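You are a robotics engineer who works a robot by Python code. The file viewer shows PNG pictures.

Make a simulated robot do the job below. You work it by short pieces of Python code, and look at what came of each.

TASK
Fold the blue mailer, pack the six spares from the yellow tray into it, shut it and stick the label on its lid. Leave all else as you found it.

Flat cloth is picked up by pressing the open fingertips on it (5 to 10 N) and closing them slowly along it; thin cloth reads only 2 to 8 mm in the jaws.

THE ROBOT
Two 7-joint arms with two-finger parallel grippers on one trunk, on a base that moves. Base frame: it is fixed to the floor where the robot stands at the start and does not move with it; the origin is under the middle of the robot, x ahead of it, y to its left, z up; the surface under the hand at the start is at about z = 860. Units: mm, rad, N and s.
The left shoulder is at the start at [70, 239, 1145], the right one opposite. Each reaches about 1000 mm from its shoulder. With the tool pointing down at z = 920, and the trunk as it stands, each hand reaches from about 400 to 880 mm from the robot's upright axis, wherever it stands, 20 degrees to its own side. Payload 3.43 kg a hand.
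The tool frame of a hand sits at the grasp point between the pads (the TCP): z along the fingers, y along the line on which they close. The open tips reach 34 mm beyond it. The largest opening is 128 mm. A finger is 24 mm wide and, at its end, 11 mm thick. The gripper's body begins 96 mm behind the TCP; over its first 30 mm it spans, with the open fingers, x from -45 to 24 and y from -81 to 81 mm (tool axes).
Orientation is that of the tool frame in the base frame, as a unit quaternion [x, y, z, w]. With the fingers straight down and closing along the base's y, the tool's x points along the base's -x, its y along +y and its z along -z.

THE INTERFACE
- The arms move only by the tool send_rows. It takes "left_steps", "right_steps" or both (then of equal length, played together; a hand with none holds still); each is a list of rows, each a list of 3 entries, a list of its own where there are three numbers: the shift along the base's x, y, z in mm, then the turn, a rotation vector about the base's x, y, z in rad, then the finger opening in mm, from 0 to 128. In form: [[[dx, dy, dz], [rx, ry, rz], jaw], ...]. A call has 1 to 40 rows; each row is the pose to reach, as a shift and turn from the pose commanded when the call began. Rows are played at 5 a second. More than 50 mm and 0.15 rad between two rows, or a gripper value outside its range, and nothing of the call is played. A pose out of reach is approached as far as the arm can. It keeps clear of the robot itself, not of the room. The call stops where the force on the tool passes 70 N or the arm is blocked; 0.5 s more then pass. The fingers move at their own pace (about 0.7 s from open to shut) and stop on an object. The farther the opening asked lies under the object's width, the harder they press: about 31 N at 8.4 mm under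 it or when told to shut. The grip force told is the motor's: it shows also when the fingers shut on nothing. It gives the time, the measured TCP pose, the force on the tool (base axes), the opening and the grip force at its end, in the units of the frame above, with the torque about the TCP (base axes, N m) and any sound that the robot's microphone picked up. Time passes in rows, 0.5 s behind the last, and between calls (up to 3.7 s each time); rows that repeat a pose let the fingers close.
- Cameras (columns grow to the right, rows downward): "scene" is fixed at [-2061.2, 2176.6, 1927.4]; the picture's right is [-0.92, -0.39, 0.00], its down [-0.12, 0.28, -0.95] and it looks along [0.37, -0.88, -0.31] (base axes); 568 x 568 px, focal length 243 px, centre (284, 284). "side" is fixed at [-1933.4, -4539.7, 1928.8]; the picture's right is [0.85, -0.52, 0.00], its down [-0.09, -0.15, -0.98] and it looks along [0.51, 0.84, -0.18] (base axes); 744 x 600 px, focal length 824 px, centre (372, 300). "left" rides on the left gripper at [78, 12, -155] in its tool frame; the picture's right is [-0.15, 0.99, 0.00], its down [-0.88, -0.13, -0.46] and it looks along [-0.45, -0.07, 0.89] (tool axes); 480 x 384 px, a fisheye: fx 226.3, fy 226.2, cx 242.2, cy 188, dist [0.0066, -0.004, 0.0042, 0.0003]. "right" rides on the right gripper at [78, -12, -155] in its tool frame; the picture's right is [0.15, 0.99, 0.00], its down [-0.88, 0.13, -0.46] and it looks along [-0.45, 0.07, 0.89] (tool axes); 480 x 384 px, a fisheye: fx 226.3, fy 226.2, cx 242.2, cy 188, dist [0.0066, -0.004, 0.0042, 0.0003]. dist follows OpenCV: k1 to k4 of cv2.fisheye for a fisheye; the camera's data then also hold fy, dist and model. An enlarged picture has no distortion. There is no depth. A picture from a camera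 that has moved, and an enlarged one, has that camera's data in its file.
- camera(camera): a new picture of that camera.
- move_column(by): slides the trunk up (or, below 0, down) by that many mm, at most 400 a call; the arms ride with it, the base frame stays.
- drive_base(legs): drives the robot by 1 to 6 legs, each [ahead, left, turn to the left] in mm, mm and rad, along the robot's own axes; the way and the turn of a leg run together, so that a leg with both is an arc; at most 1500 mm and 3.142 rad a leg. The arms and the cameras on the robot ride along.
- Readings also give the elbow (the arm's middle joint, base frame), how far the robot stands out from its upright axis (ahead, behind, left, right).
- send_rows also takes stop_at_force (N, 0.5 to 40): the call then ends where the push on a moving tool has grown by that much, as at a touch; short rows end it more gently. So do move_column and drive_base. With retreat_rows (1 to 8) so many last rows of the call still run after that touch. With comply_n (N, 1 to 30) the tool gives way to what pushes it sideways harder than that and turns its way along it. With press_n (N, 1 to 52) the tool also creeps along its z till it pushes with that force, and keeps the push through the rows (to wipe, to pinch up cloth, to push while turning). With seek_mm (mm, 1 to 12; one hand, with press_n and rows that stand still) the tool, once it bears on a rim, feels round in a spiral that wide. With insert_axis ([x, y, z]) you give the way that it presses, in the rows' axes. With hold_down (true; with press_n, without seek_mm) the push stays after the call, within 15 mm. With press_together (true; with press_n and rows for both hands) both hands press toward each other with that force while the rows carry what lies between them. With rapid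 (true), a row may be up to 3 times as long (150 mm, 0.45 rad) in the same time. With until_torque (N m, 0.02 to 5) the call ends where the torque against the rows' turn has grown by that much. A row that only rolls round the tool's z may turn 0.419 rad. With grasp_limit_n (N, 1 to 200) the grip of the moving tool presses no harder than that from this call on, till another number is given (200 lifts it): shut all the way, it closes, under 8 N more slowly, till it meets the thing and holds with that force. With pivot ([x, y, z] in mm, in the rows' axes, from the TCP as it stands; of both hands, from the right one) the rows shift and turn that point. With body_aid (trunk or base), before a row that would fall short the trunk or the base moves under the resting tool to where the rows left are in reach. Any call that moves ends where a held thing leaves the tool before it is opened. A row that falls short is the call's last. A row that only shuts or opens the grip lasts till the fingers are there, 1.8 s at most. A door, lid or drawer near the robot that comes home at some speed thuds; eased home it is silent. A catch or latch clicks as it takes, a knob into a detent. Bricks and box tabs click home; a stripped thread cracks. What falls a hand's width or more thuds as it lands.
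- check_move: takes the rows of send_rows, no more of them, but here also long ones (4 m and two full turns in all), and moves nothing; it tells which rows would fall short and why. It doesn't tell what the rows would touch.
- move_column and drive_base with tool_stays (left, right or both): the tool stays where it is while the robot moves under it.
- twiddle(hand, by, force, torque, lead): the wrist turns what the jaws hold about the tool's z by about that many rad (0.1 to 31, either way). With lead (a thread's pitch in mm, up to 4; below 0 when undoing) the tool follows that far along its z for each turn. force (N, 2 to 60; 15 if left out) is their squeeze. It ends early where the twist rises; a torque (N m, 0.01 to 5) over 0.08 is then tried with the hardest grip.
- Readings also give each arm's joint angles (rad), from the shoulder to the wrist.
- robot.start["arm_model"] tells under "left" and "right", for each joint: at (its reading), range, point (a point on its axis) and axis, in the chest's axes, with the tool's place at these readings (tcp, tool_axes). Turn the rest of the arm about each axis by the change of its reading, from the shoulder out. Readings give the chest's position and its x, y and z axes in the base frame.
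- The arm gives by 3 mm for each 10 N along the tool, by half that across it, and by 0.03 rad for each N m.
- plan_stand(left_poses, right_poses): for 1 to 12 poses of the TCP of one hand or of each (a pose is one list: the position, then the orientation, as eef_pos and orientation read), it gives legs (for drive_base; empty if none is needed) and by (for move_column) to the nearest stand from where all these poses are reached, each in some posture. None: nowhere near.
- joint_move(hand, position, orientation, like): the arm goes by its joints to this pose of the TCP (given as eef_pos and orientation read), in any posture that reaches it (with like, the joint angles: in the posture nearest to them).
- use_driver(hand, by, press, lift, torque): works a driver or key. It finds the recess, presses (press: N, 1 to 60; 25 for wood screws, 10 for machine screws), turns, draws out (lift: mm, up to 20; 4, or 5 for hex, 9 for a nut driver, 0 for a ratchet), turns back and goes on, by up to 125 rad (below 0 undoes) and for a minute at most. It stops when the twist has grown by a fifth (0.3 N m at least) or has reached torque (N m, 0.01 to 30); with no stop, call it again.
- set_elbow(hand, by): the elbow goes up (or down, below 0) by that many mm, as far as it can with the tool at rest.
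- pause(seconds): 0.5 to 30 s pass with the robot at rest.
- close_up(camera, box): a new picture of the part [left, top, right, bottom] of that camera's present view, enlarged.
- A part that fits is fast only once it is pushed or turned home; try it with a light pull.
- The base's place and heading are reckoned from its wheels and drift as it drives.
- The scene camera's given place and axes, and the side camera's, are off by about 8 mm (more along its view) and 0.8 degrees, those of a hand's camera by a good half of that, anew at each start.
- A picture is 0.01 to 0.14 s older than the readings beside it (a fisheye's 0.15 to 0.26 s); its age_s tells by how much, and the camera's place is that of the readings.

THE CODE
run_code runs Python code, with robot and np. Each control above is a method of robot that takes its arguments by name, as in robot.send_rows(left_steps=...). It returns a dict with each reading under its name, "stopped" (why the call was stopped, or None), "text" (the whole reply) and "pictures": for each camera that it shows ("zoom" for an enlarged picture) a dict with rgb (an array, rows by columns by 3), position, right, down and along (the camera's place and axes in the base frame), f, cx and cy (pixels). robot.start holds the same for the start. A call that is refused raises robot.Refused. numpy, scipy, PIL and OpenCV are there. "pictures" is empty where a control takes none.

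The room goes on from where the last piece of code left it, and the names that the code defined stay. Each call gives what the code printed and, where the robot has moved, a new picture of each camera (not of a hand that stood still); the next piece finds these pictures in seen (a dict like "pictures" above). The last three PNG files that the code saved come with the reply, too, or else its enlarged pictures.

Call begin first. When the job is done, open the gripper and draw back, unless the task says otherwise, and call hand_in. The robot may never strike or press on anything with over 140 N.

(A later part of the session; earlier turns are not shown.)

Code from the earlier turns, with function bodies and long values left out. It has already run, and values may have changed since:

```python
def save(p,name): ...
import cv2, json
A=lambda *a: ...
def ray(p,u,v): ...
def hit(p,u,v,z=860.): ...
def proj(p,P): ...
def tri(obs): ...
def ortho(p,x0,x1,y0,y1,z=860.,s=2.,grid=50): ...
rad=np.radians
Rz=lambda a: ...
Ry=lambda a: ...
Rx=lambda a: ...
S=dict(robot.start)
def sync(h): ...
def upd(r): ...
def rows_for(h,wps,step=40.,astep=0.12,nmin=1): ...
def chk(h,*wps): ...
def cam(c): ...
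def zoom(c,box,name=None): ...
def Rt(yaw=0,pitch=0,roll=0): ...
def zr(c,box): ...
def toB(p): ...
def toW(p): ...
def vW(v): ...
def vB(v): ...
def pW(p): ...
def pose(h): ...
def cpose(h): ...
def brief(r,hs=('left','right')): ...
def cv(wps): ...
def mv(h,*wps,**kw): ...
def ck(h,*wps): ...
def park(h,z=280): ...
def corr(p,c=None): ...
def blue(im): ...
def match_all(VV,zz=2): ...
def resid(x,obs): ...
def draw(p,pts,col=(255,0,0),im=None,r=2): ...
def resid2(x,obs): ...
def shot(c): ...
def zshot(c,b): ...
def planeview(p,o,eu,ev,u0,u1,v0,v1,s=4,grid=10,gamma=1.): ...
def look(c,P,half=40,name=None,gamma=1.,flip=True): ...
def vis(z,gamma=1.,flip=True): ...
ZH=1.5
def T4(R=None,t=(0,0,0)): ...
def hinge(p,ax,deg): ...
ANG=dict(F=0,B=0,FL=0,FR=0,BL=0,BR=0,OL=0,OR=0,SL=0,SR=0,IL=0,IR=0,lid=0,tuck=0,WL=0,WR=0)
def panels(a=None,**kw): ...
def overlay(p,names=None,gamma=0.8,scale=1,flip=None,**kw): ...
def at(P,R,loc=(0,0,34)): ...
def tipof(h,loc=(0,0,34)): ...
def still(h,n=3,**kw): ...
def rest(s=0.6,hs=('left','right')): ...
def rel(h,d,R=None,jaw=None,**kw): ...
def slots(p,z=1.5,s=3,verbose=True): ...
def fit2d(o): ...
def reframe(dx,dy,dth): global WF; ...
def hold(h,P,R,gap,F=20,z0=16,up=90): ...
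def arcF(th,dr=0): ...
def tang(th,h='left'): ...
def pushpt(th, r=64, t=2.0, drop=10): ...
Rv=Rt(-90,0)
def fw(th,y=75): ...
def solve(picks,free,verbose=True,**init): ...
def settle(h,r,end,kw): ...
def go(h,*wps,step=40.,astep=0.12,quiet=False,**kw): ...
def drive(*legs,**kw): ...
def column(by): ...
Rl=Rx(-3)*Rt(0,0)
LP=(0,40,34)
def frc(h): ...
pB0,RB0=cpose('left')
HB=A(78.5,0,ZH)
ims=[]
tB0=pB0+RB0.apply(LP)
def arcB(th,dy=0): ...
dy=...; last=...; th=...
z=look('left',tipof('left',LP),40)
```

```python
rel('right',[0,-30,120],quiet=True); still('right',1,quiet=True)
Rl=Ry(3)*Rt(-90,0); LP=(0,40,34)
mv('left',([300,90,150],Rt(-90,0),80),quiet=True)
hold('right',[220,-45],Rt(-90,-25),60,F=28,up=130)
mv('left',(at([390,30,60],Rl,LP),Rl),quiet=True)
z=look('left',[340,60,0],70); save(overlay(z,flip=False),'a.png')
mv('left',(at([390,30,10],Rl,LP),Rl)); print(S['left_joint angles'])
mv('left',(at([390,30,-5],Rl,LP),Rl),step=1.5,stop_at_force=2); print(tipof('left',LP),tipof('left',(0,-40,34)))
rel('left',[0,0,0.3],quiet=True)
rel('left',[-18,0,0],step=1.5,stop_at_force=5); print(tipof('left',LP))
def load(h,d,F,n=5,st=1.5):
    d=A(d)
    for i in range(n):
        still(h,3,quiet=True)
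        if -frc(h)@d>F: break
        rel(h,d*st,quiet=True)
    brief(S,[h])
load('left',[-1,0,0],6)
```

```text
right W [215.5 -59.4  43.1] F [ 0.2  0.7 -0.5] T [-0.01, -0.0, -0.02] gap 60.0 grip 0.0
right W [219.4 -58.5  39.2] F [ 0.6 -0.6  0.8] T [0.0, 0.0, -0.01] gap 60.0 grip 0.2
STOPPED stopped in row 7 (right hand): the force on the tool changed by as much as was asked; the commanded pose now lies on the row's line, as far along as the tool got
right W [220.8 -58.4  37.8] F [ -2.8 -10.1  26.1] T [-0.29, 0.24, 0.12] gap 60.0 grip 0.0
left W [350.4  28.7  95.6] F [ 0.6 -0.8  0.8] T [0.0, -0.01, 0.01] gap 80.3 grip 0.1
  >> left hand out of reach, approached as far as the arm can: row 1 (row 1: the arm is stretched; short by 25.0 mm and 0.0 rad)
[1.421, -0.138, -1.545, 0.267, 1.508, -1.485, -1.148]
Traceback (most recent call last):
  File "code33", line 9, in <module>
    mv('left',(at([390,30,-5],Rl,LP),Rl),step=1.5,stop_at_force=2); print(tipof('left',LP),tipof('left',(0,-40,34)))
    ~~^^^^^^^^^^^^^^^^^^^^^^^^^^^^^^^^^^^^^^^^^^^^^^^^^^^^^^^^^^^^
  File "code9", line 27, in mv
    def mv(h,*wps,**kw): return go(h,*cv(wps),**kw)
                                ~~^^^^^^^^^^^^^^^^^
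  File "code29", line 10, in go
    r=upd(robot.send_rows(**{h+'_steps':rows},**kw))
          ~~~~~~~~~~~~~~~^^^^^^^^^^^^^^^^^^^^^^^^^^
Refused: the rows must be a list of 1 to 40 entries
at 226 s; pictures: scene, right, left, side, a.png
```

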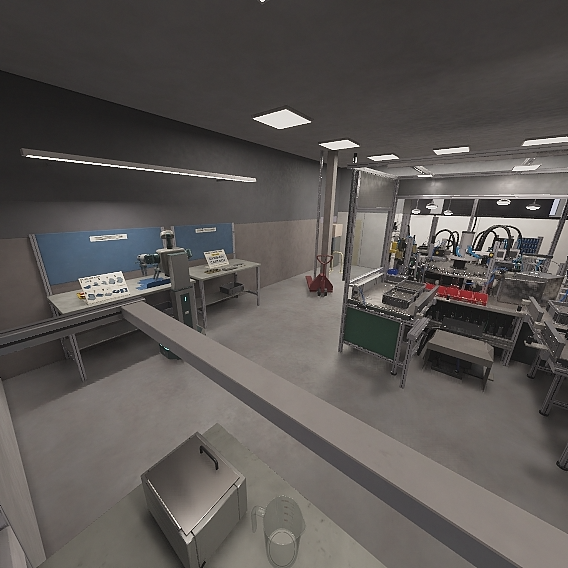

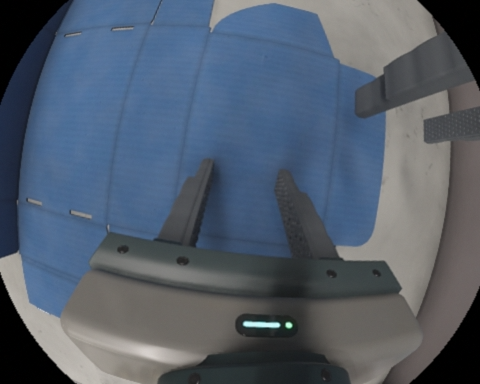

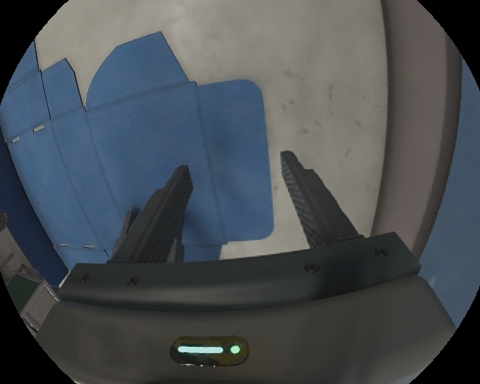

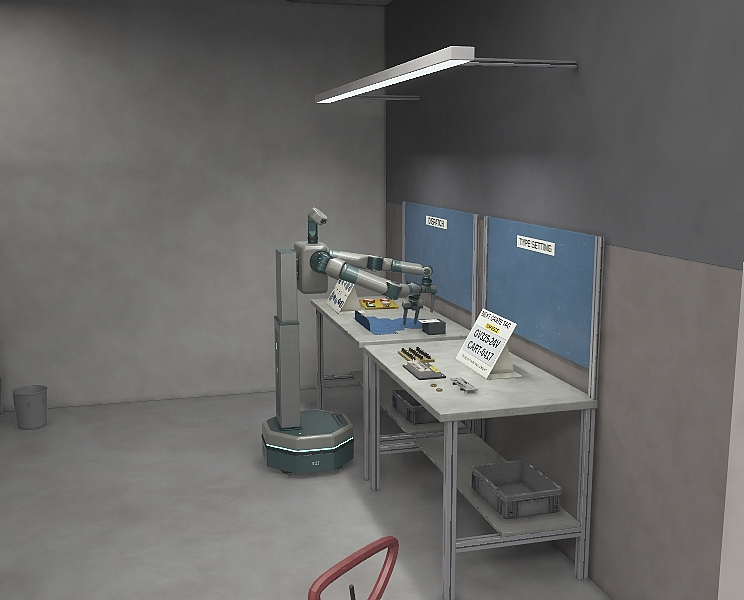

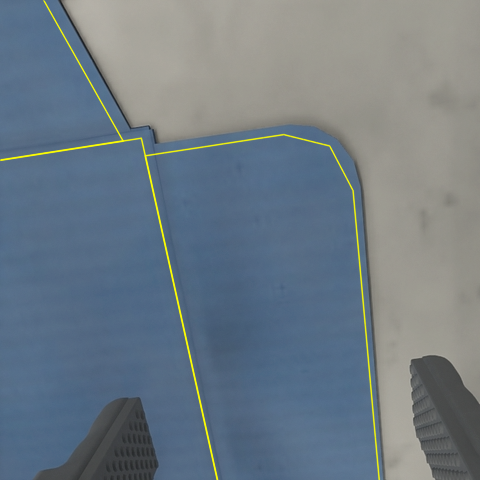

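```python
rel('right',[-50,-20,70],quiet=True); still('right',1,quiet=True)
mv('left',([270,90,150],Rt(-90,0),80),quiet=True)
drive([50,0,0])
hold('right',[220,-45],Rt(-90,-25),60,F=28,up=60)
mv('left',(at([392,30,60],Rl,LP),Rl),quiet=True)
z=look('left',[340,60,0],70); save(overlay(z,flip=False),'a.png')
mv('left',(at([393,30,10],Rl,LP),Rl)); print(S['left_joint angles'])
def load(h,d,F,n=5,st=1.5):
    d=A(d)
    for i in range(n):
        still(h,3,quiet=True)
        if -frc(h)@d>F: break
        rel(h,d*st,quiet=True)
    brief(S,[h])
mv('left',(at([393,30,-5],Rl,LP),Rl),step=1.5,stop_at_force=2); print(tipof('left',LP),tipof('left',(0,-40,34)))
rel('left',[0,0,0.3],quiet=True)
rel('left',[-20,0,0],step=1.5,stop_at_force=5); print(tipof('left',LP))
load('left',[-1,0,0],6)
```

```text
chest [-389.9   -3.7  438.3] [333.6, -44.3, -0.287] None
right W [220.1 -59.1  47.5] F [0.2 0.4 0.4] T [-0.02, 0.01, 0.01] gap 60.0 grip 0.0
right W [221.1 -59.7  39.9] F [ 0.5 -0.3  0.6] T [0.0, 0.0, 0.02] gap 60.2 grip 0.6
STOPPED stopped in row 8 (right hand): the force on the tool changed by as much as was asked; the commanded pose now lies on the row's line, as far along as the tool got
right W [221.7 -55.4  38. ] F [-5.  -9.9 26.1] T [-0.24, 0.2, 0.04] gap 60.2 grip 0.0
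left W [353.6  30.1  45.6] F [ 0.1  0.1 -0.1] T [-0.02, -0.01, -0.01] gap 80.3 grip 0.1
[1.342, 0.079, -1.553, 0.789, 1.443, -1.45, -0.836]
left W [353.3  27.9  36.3] F [-0.1  0.3  0.5] T [0.04, 0.01, -0.01] gap 80.3 grip 0.0
STOPPED stopped in row 8 (left hand): the force on the tool changed by as much as was asked; the commanded pose now lies on the row's line, as far along as the tool got
[391.6  27.8   0.4] [311.7  27.9   4.3]
left W [338.5  30.4  37.1] F [2.4 0.1 0.3] T [0.05, -0.11, -0.02] gap 80.8 grip 1.3
STOPPED stopped in row 14 (left hand): the force on the tool changed by as much as was asked; the commanded pose now lies on the row's line, as far along as the tool got
[376.9  30.1   1.3]
left W [338.4  29.5  36.6] F [ 6.6  1.4 -0.8] T [0.02, -0.19, 0.0] gap 81.4 grip 3.0
at 248 s; pictures: scene, left, side, a.png
```

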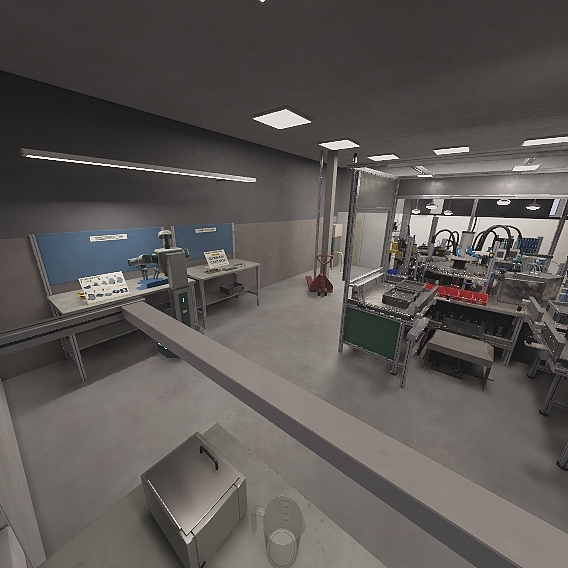

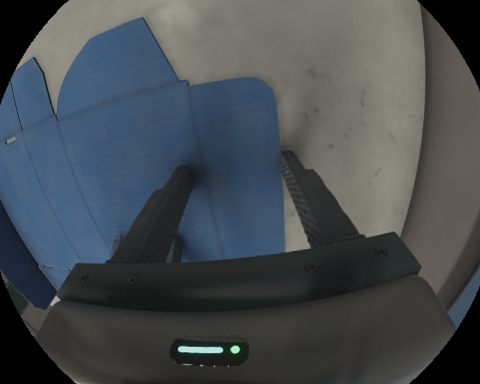

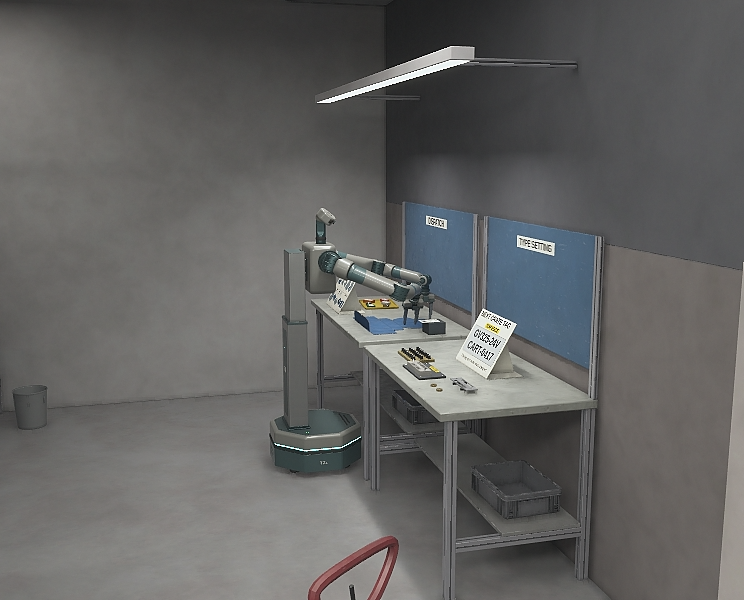

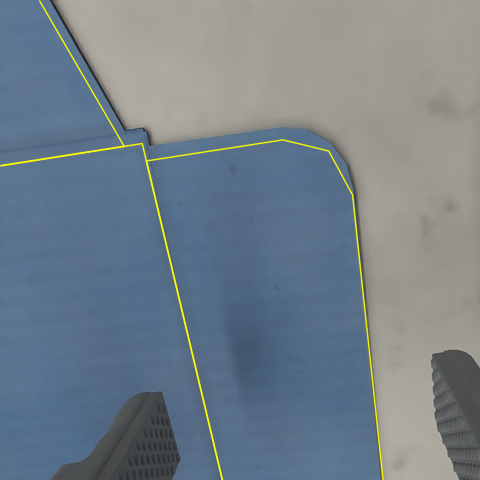

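```python
def lift(h,d,L,steps=(10,20,30,45,60),Nmin=4.5):
    # d: horizontal unit vector from the edge toward the crease
    d=A(d); p0,_=cpose(h); last=0; dr=0
    for th in steps:
        if th>10: dr=max(dr,1)
        if th>50: dr=max(dr,2)
        wp=[(p0+d*(L-(L-dr)*np.cos(rad(t)))+A(0,0,(L-dr)*np.sin(rad(t))),None) for t in np.linspace(last,th,7)[1:]]
        mv(h,*wp,(None,None,None,2),quiet=True); last=th
        F=frc(h); N=-F@d; print(th,'F',F,end=' | ')
        if N<1.0 and th<50: print('lost'); return False
        if N<Nmin and th<25: dr+=1
    print(); return True
ok=lift('left',[-1,0,0],70)
if ok:
    def tk(th,r=60):
        a=rad(th)
        if th<=90: d,z=70*np.cos(a)+2*np.sin(a),ZH+70*np.sin(a)-(70-r)*(th-55)/35
        else: d,z=r*np.cos(a)+2*np.sin(a),ZH+r*np.sin(a)-2*np.cos(a)
        return (at([307+d,30,z],Rv,LP),Rv)
    mv('left',*[tk(t) for t in range(65,106,5)],(None,None,None,2)); print(tipof('left',LP))
    z0=look('left',[300,100,35],50)
    mv('left',*[tk(t) for t in (95,85,75,65)],(at([355,30,55],Rv,LP),Rv))
    z=look('left',[310,100,35],50)
    save(np.hstack([overlay(z0,['lid','tuck'],tuck=105,flip=False),overlay(z,['lid','tuck'],tuck=68,flip=False)]),'a.png')
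```

```text
10 F [ 6.1  1.5 -0.9] | 20 F [-0.   0.4  0.1] | lost
at 251 s; pictures: scene, left, side
```

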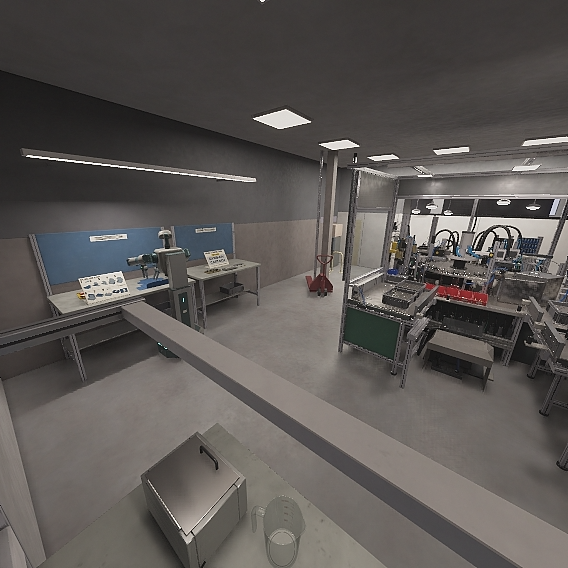

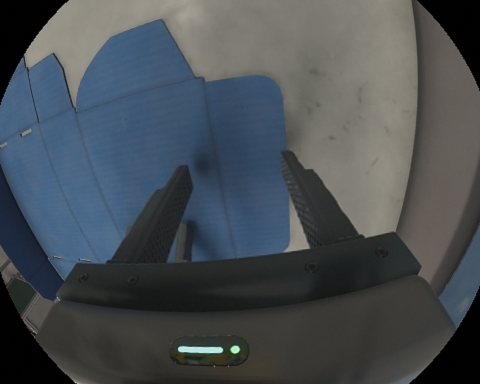

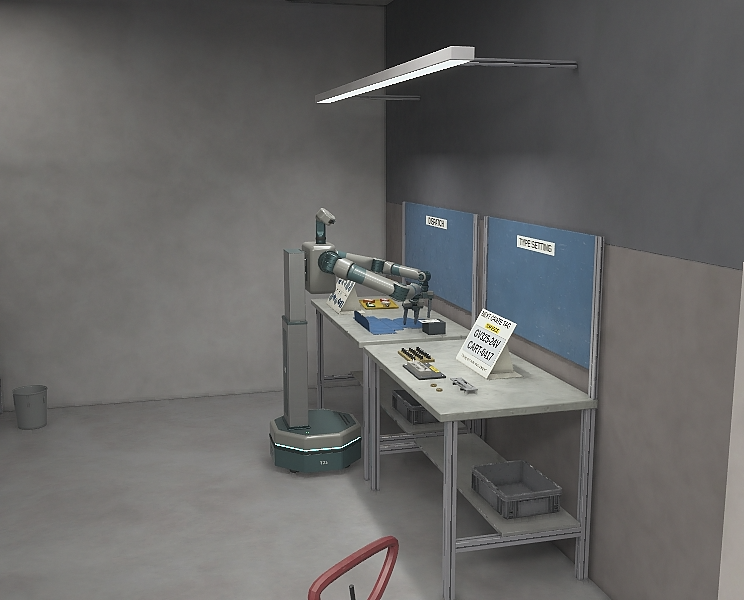

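```python
Rl=Ry(1.5)*Rt(-90,0); LP=(0,60,34)
mv('left',(at([390,30,25],Rl,LP),Rl,120),(at([388,30,8],Rl,LP),Rl),quiet=True)
mv('left',(at([388,30,-5],Rl,LP),Rl),step=1.5,stop_at_force=2); print(tipof('left',LP),tipof('left',(0,-60,34)))
rel('left',[0,0,-0.6],quiet=True); still('left',3)
rel('left',[-16,0,0],step=1.5,stop_at_force=6); print(tipof('left',LP))
load('left',[-1,0,0],10)
z=look('left',tipof('left',LP),25,'a.png',0.7)
ok=lift('left',[-1,0,0],70,steps=(6,12,18,24,32,45,60),Nmin=8)
print(tipof('left',LP))
```

```text
left W [330.4  29.   36.2] F [-0.9  0.6  0.5] T [-0.04, -0.02, -0.01] gap 120.1 grip 0.1
STOPPED stopped in row 7 (left hand): the force on the tool changed by as much as was asked; the commanded pose now lies on the row's line, as far along as the tool got
[389.3  29.2   0.3] [269.3  28.7   4.1]
left W [330.5  29.1  36. ] F [-2.7  0.2  2.3] T [0.02, -0.13, 0.06] gap 120.1 grip 0.0
left W [317.2  30.3  35.1] F [ 3.2 -0.3  1.5] T [-0.03, -0.06, -0.02] gap 120.9 grip 1.8
STOPPED stopped in row 11 (left hand): the force on the tool changed by as much as was asked; the commanded pose now lies on the row's line, as far along as the tool got
[376.5  30.4  -0.2]
left W [316.3  30.8  36. ] F [11.2  1.1  1.8] T [0.04, -0.24, 0.05] gap 122.0 grip 4.3
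6 F [12.   2.  -1.2] | 12 F [11.7  3.2 -2. ] | 18 F [11.9  3.6 -0.4] | 24 F [10.1  2.2  0.3] | 32 F [10.1  3.3  2.1] | 45 F [7.6 2.8 2.8] | 60 F [4.9 2.  2. ] | 
[336.3  30.9  60.8]
at 275 s; pictures: scene, left, side, a.png
```

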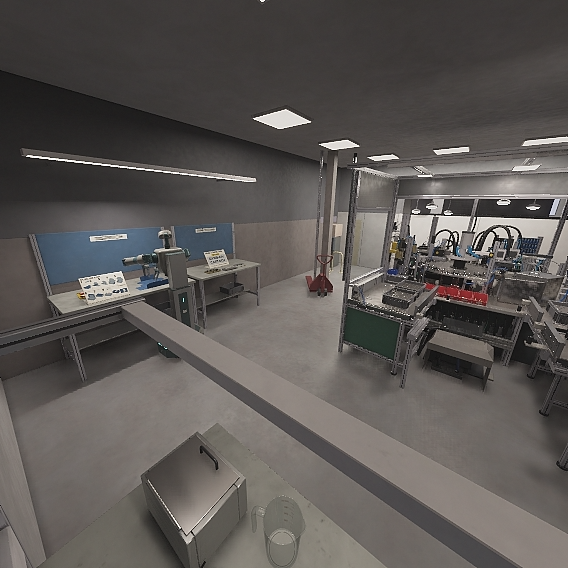

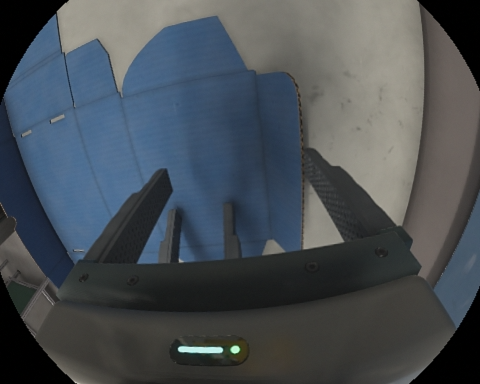

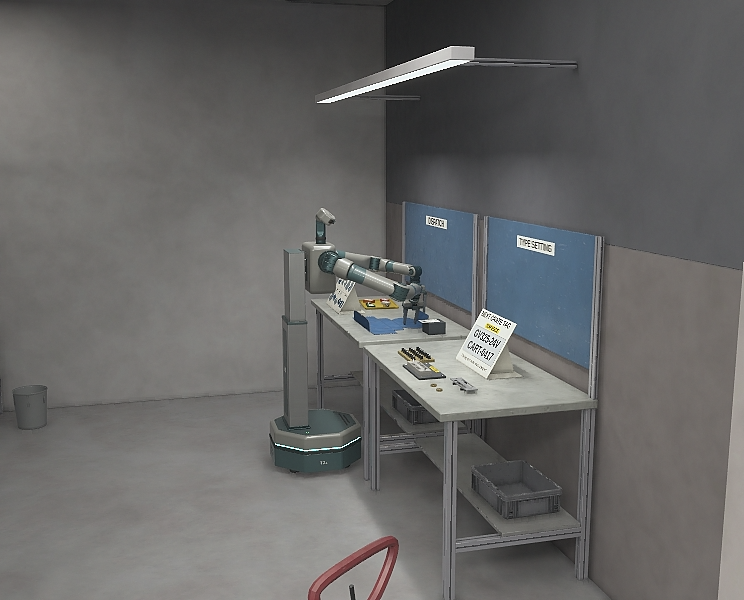

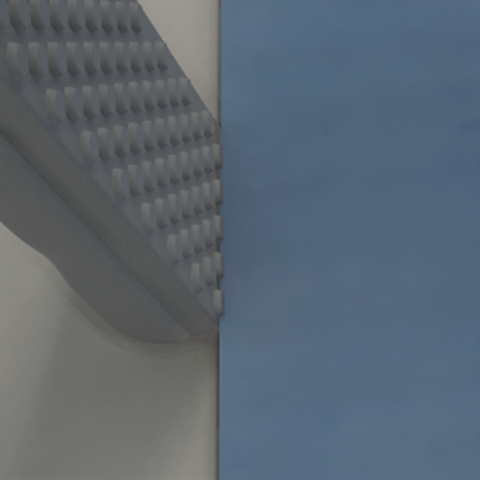

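```python
def tk(th,r=60):
    a=rad(th)
    if th<=90: d,z=70*np.cos(a)+2*np.sin(a),ZH+70*np.sin(a)-(70-r)*(th-55)/35
    else: d,z=r*np.cos(a)+2*np.sin(a),ZH+r*np.sin(a)-2*np.cos(a)
    return (at([303+d,30,z],Rv,LP),Rv)
mv('left',*[tk(t) for t in range(65,106,5)],(None,None,None,2)); print(tipof('left',LP))
z0=look('left',[300,100,35],50)
mv('left',*[tk(t) for t in (95,85,75,65)],(at([355,30,55],Rv,LP),Rv))
z=look('left',[310,100,35],50)
save(np.hstack([overlay(z0,['lid','tuck'],tuck=105,flip=False),overlay(z,['lid','tuck'],tuck=68,flip=False)]),'a.png')
```

```text
left W [232.2  29.8  94.9] F [ 3.1 -0.6  0.9] T [-0.04, -0.18, -0.06] gap 120.7 grip 1.9
[292.4  29.7  61.3]
left W [296.1  30.6  88.2] F [0.7 0.8 0.3] T [-0.01, 0.02, 0.03] gap 120.3 grip 0.1
at 279 s; pictures: scene, left, side, a.png
```

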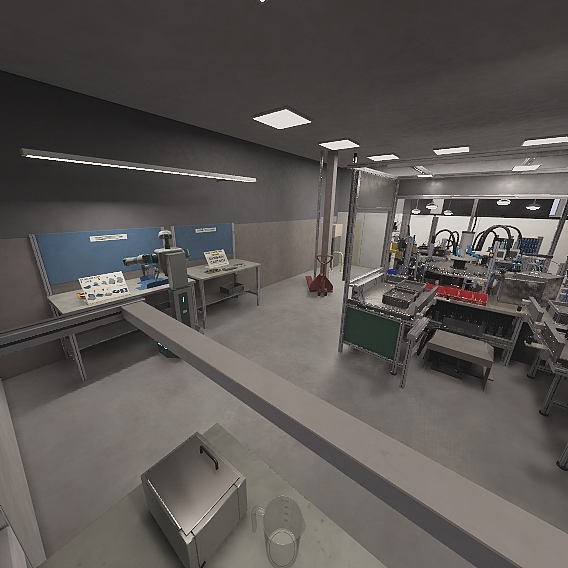

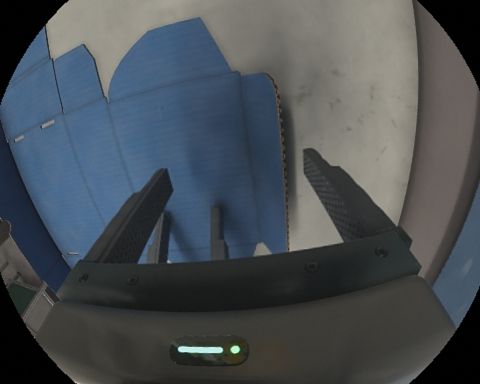

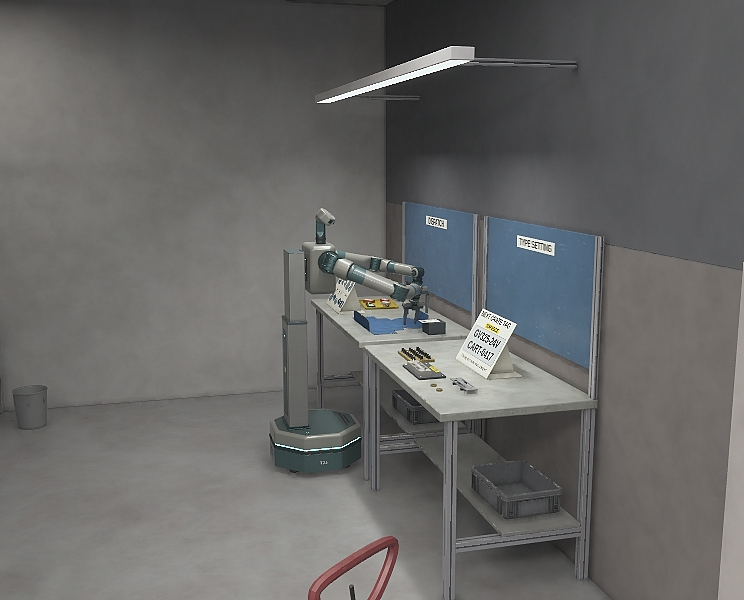

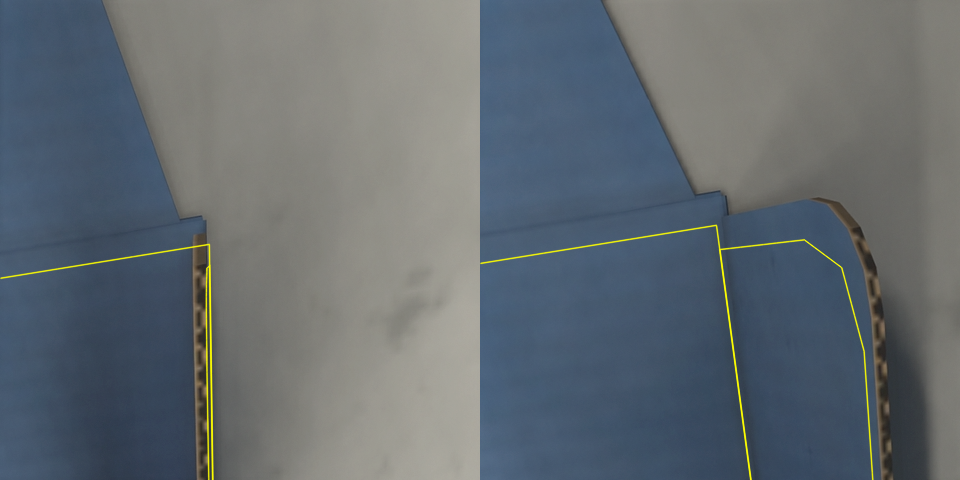

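```python
ANG['tuck']=67
mv('left',([320,40,170],Rv,60),quiet=True)
rel('right',[-20,-20,100],quiet=True); still('right',1,quiet=True)
mv('right',([0,-40,200],Rt(-90,-25),100),quiet=True)
pr=shot('right'); o=slots(pr); print(o,fit2d(o))
pl=shot('left'); 
zl=look('left',[310,100,0],40)
save(np.hstack([overlay(zl,flip=False),cv2.resize(overlay(pr,flip=False,scale=2),(600,480))]),'a.png')
```

```text
[[ -41.5 -115.5  -48.6 -107.7]
 [ -41.5  115.5  -47.8  122.4]
 [  41.5 -115.5   36.5 -107.8]
 [  41.5  115.5   36.   122.4]] (-5.964888491339677, 7.317908131943742, -0.045174515796152684)
at 283 s; pictures: scene, right, left, side, a.png
```

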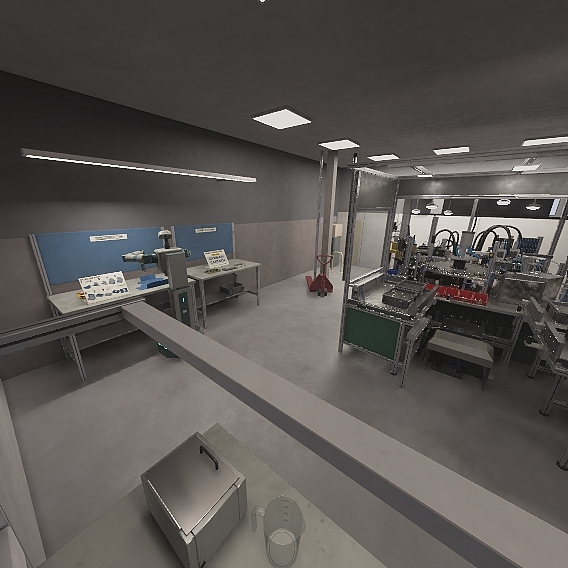

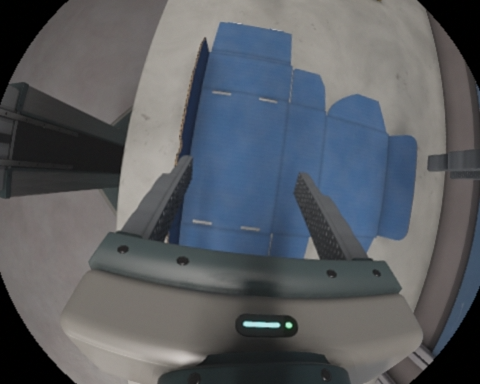

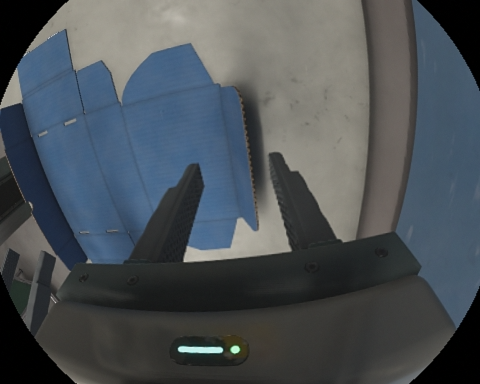

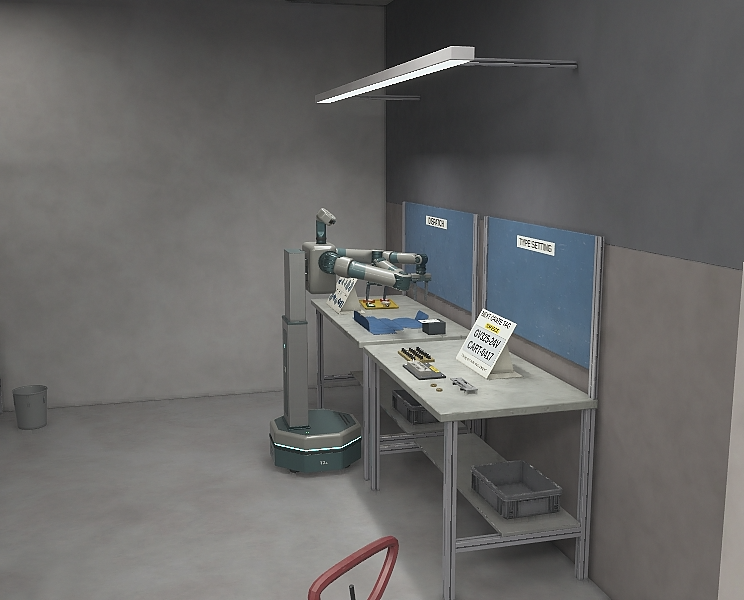

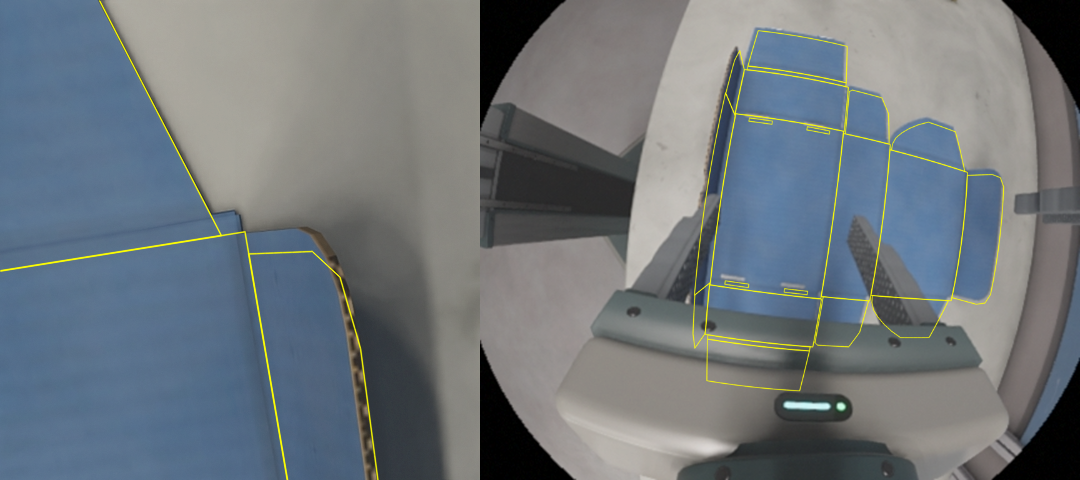

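```python
reframe(-5,7,0)
def arcP(th,y=40,rad_=231.5):
    psi=max(90,th+55); C=HB+A(rad_*np.cos(rad(th)),y,rad_*np.sin(rad(th)))
    return (C+59*A(np.cos(rad(psi)),0,np.sin(rad(psi))),Ry(-(psi-90))*Rv)
hold('right',[5,-25],Rt(-90,-25),80,F=30,up=110)
mv('left',([322,40,120],Rv,60),([322,40,60.5],Rv),quiet=True)
mv('left',([310.5,40,60.5],Rv,8,6),(None,None,0,4))
ck('left',*[arcP(t) for t in (20,40,60,70,80)])
last=0
for th in (10,20,30,40):
    mv('left',*[arcP(t) for t in np.linspace(last,th,5)[1:]],(None,None,None,2)); last=th
save(overlay(shot('right'),scale=1.6,B=th,tuck=55,flip=False),'b.png')
```

```text
frame [ 715.6 -137.6  860. ] -15.45
right W [  3.5 -36.3  44.3] F [-0.2  0.4  0.5] T [0.01, -0.02, 0.01] gap 79.5 grip 0.1
right W [  6.2 -38.9  39. ] F [1.1 0.3 0.4] T [0.0, -0.01, -0.03] gap 79.5 grip 0.1
STOPPED stopped in row 7 (right hand): the force on the tool changed by as much as was asked; the commanded pose now lies on the row's line, as far along as the tool got
right W [  5.7 -38.6  38.6] F [ -2.4 -10.4  28. ] T [-0.3, 0.15, -0.03] gap 79.5 grip 0.0
left W [311.2  39.4  60.8] F [4.5 0.5 0.5] T [0.14, -0.06, -0.04] gap 2.4 grip 31.3
left hand would fall short: row 5 (row 5: joint 4 at its end (1 is at the shoulder); short by 13.0 mm and 0.052 rad; the last pose is in reach with the trunk moved by -100.0 mm; with body_aid the robot looks for a place from which the rows are in reach)
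left W [307.   40.  100.1] F [3.7 1.7 0.4] T [0.15, -0.16, -0.09] gap 2.4 grip 31.1
left W [294.8  39.7 141. ] F [ 2.   1.6 -0.2] T [0.22, -0.15, -0.03] gap 2.4 grip 31.0
left W [279.8  38.4 176.1] F [-1.2  1.5 -3. ] T [0.15, 0.06, -0.05] gap 2.4 grip 31.2
left W [252.1  40.6 210.6] F [-2.7 -0.7 -4.7] T [0.29, 0.1, -0.03] gap 2.4 grip 31.4
at 299 s; pictures: scene, right, left, side, b.png
```

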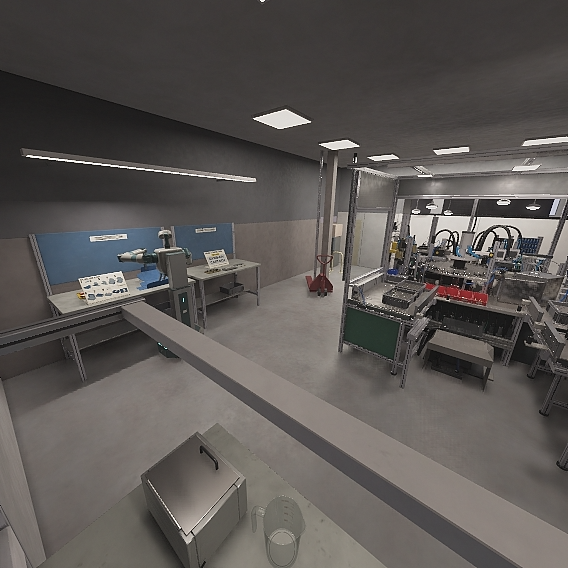

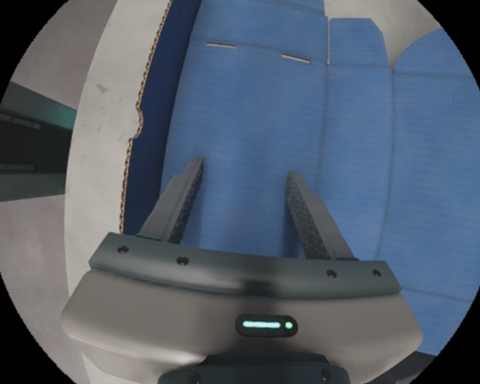

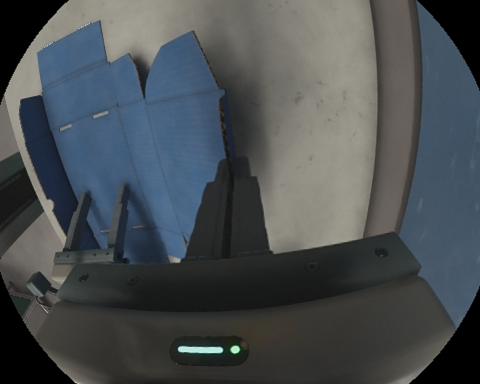

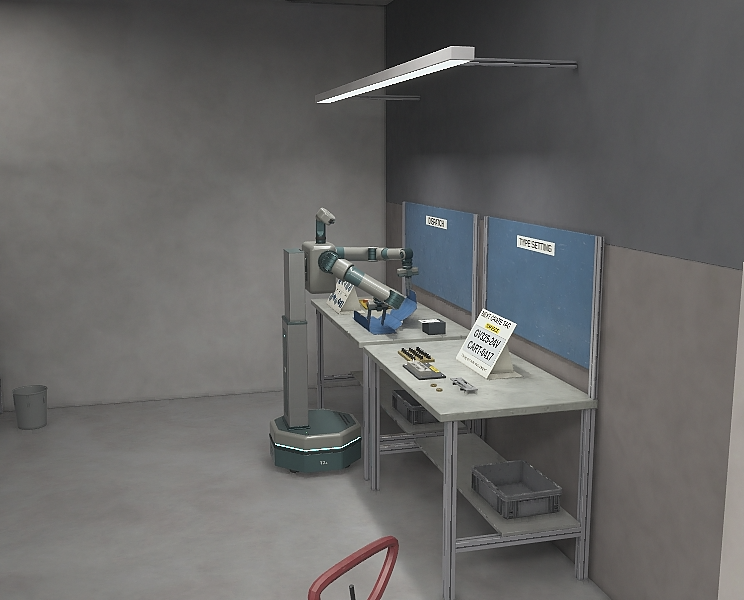

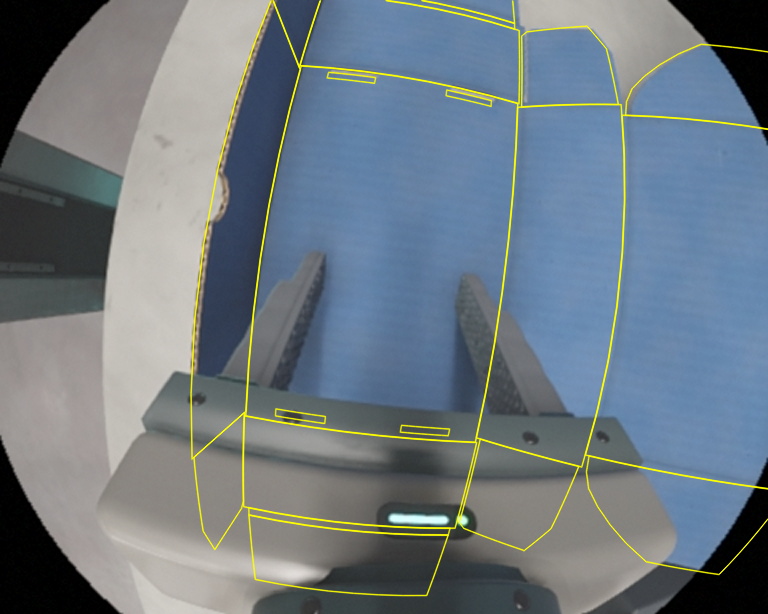

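```python
def arcP(th,y=40,rad_=231):
    psi=max(90,th+55-max(0,th-55)*0.3); C=HB+A(rad_*np.cos(rad(th)),y,rad_*np.sin(rad(th)))
    return (C+59*A(np.cos(rad(psi)),0,np.sin(rad(psi))),Ry(-(psi-90))*Rv)
last=40
for th in (55,67,77):
    mv('left',*[arcP(t) for t in np.linspace(last,th,5)[1:]],(None,None,None,2)); last=th
mv('left',*[arcP(t) for t in np.linspace(77,48,9)[1:]],(None,None,None,2))
mv('left',(None,None,60,4))
p,R=cpose('left'); mv('left',(p+R.apply([0,0,-90]),None))
z=look('left',[150,150,80],70); save(overlay(z,B=46,flip=False),'a.png')
```

```text
left W [191.8  40.2 246. ] F [-0.1  5.7 -4. ] T [0.17, 0.02, -0.08] gap 2.4 grip 30.9
left W [141.2  39.9 266.3] F [ 0.8  1.6 -3.3] T [0.17, -0.06, -0.07] gap 2.4 grip 31.1
left W [ 95.3  41.  274.5] F [ 0.9  6.1 -5.2] T [0.07, 0.02, -0.1] gap 2.4 grip 31.1
left W [220.   39.7 232.3] F [0.7 4.9 1.1] T [-0.04, -0.17, -0.29] gap 2.4 grip 30.7
left W [219.6  39.6 232.3] F [ 0.1 -0.4  0.3] T [0.01, 0.01, 0.0] gap 60.4 grip 0.1
left W [194.4  38.7 319.5] F [-0.6  0.4  0.3] T [-0.04, 0.03, -0.02] gap 60.3 grip 0.1
at 308 s; pictures: scene, left, side, a.png
```

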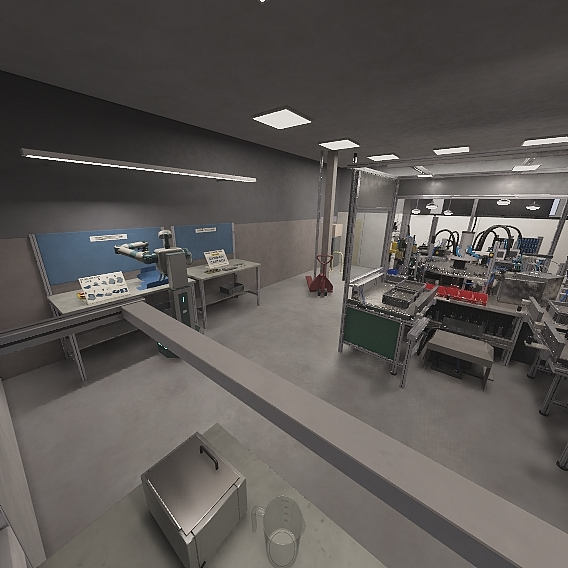

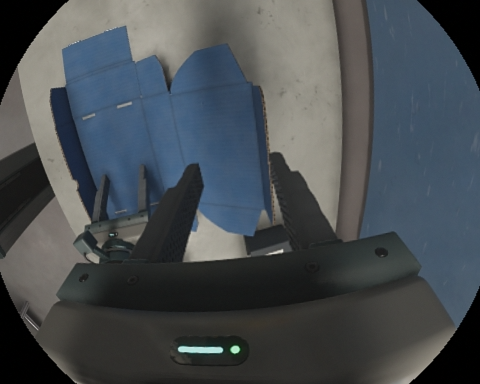

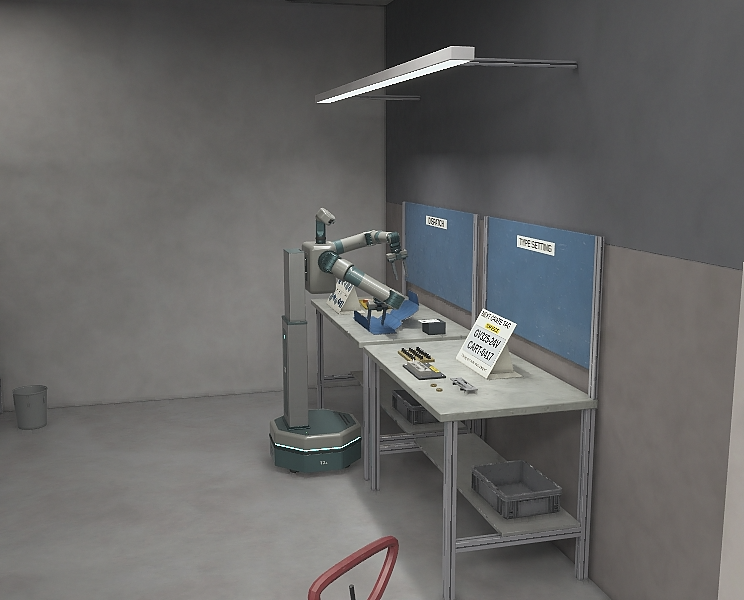

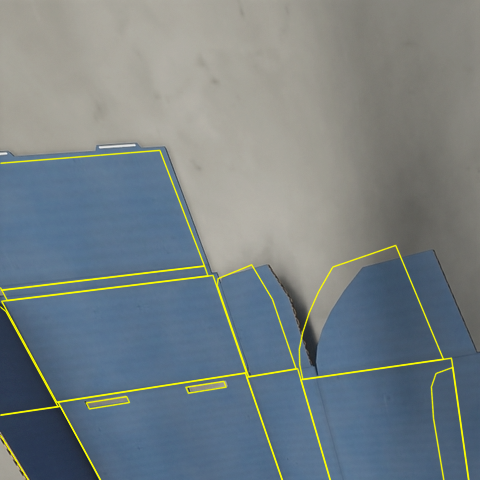

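```python
rel('right',[0,-50,130],quiet=True); still('right',1,quiet=True)
hold('right',[0,-228],Rt(-90,-20),90,F=25,up=140)
R0=Rt(0,0); LB=(12,0,34)
def bw(th,r=168,y=10):
    a=rad(th)
    if th<=90: d,z=231*np.cos(a)+3*np.sin(a),ZH+231*np.sin(a)-(231-r)*min(1,0.6+(th-38)/100)
    else: d,z=r*np.cos(a)+2*np.sin(a),ZH+r*np.sin(a)-2*np.cos(a)
    return (at([78.5+d,y,z],R0,LB),R0)
mv('left',([260,20,330],R0,0),(at([285,10,260],R0,LB),R0),(at([283,10,105],R0,LB),R0),quiet=True)
ck('left',*[bw(t) for t in (40,60,90,110,125,140)])
mv('left',*[bw(t) for t in range(38,91,4)],(None,None,None,2))
save(overlay(shot('right'),scale=1.6,B=88,flip=False),'b.png')
```

```text
right W [  -0.4 -242.4   47.8] F [-0.4 -0.4  0. ] T [-0.02, -0.01, 0.01] gap 89.7 grip 0.1
right W [   2.8 -240.5   39. ] F [-0.8  0.2  0.3] T [0.04, -0.01, 0.03] gap 89.7 grip 0.1
STOPPED stopped in row 8 (right hand): the force on the tool changed by as much as was asked; the commanded pose now lies on the row's line, as far along as the tool got
right W [   2.2 -240.9   38.1] F [-3.3 -8.7 24. ] T [-0.3, -0.03, 0.01] gap 89.6 grip 0.0
every row is in reach
left W [ 89.4  12.1 201. ] F [0.5 0.1 0.8] T [-0.02, -0.06, -0.02] gap 0.0 grip 24.0
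at 324 s; pictures: scene, right, left, side, b.png
```

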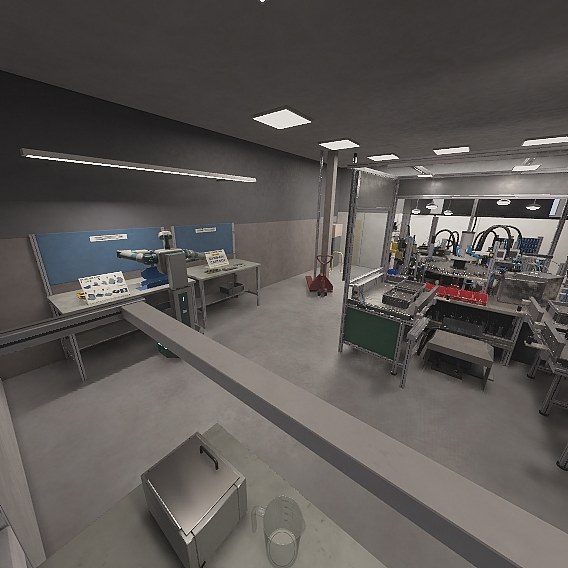

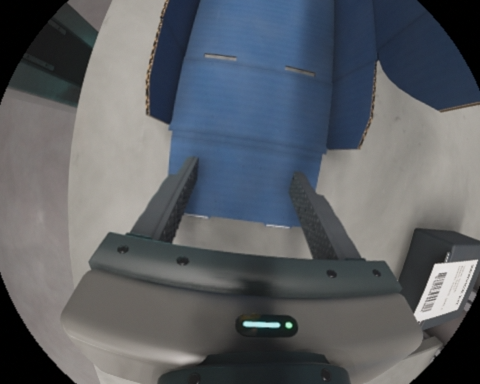

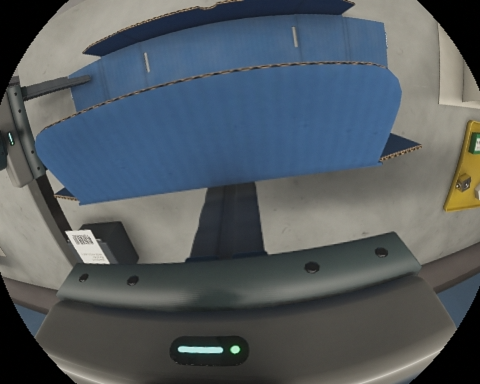

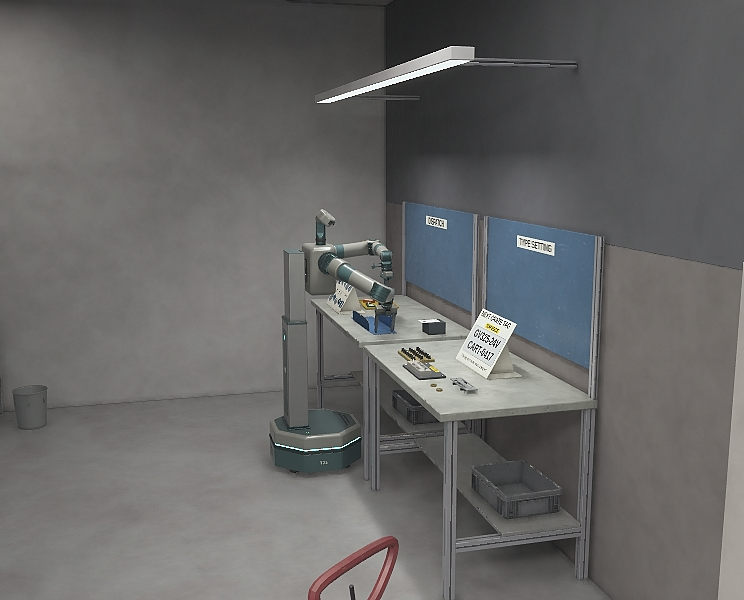

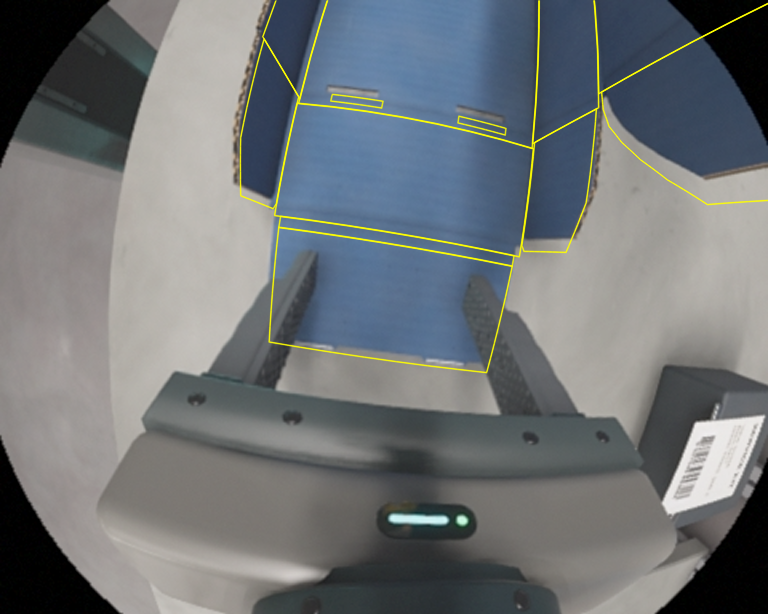

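```python
mv('left',*[bw(t) for t in range(94,119,4)],(None,None,None,2))
mv('left',*[bw(t) for t in (121,125,129,133,136)],(None,None,None,2)); print(tipof('left',LB))
z0=look('right',[40,-150,40],70)
mv('left',*[bw(t) for t in range(130,69,-6)])
rest(1.5)
z=look('right',[60,-150,40],70)
save(np.hstack([overlay(z0,['B','BR','WR','lid','OR','slotR1'],B=130,lid=9,flip=False),overlay(z,['B','BR','WR','lid','OR','slotR1'],B=86,flip=False)]),'a.png')
```

```text
left W [ 14.6   9.1 187.9] F [-0.  -0.6  0.7] T [0.05, -0.04, 0.0] gap 0.0 grip 24.1
left W [-29.7   8.2 155.7] F [ 0.2 -0.9  1.1] T [-0.02, -0.01, 0.0] gap 0.0 grip 23.9
[-41.7   8.4 121.7]
left W [170.7   8.2 196.4] F [-0.7  0.  -0.1] T [0.0, -0.01, -0.01] gap 0.0 grip 24.3
left W [170.5   8.  196.5] F [ 0.5 -0.1  0. ] T [0.02, 0.01, -0.04] gap 0.0 grip 24.0
right W [   0.3 -238.4   39.7] F [-3.6 -4.3 23.3] T [-0.13, 0.02, 0.36] gap 89.9 grip 0.0
at 332 s; pictures: scene, left, side, a.png
```

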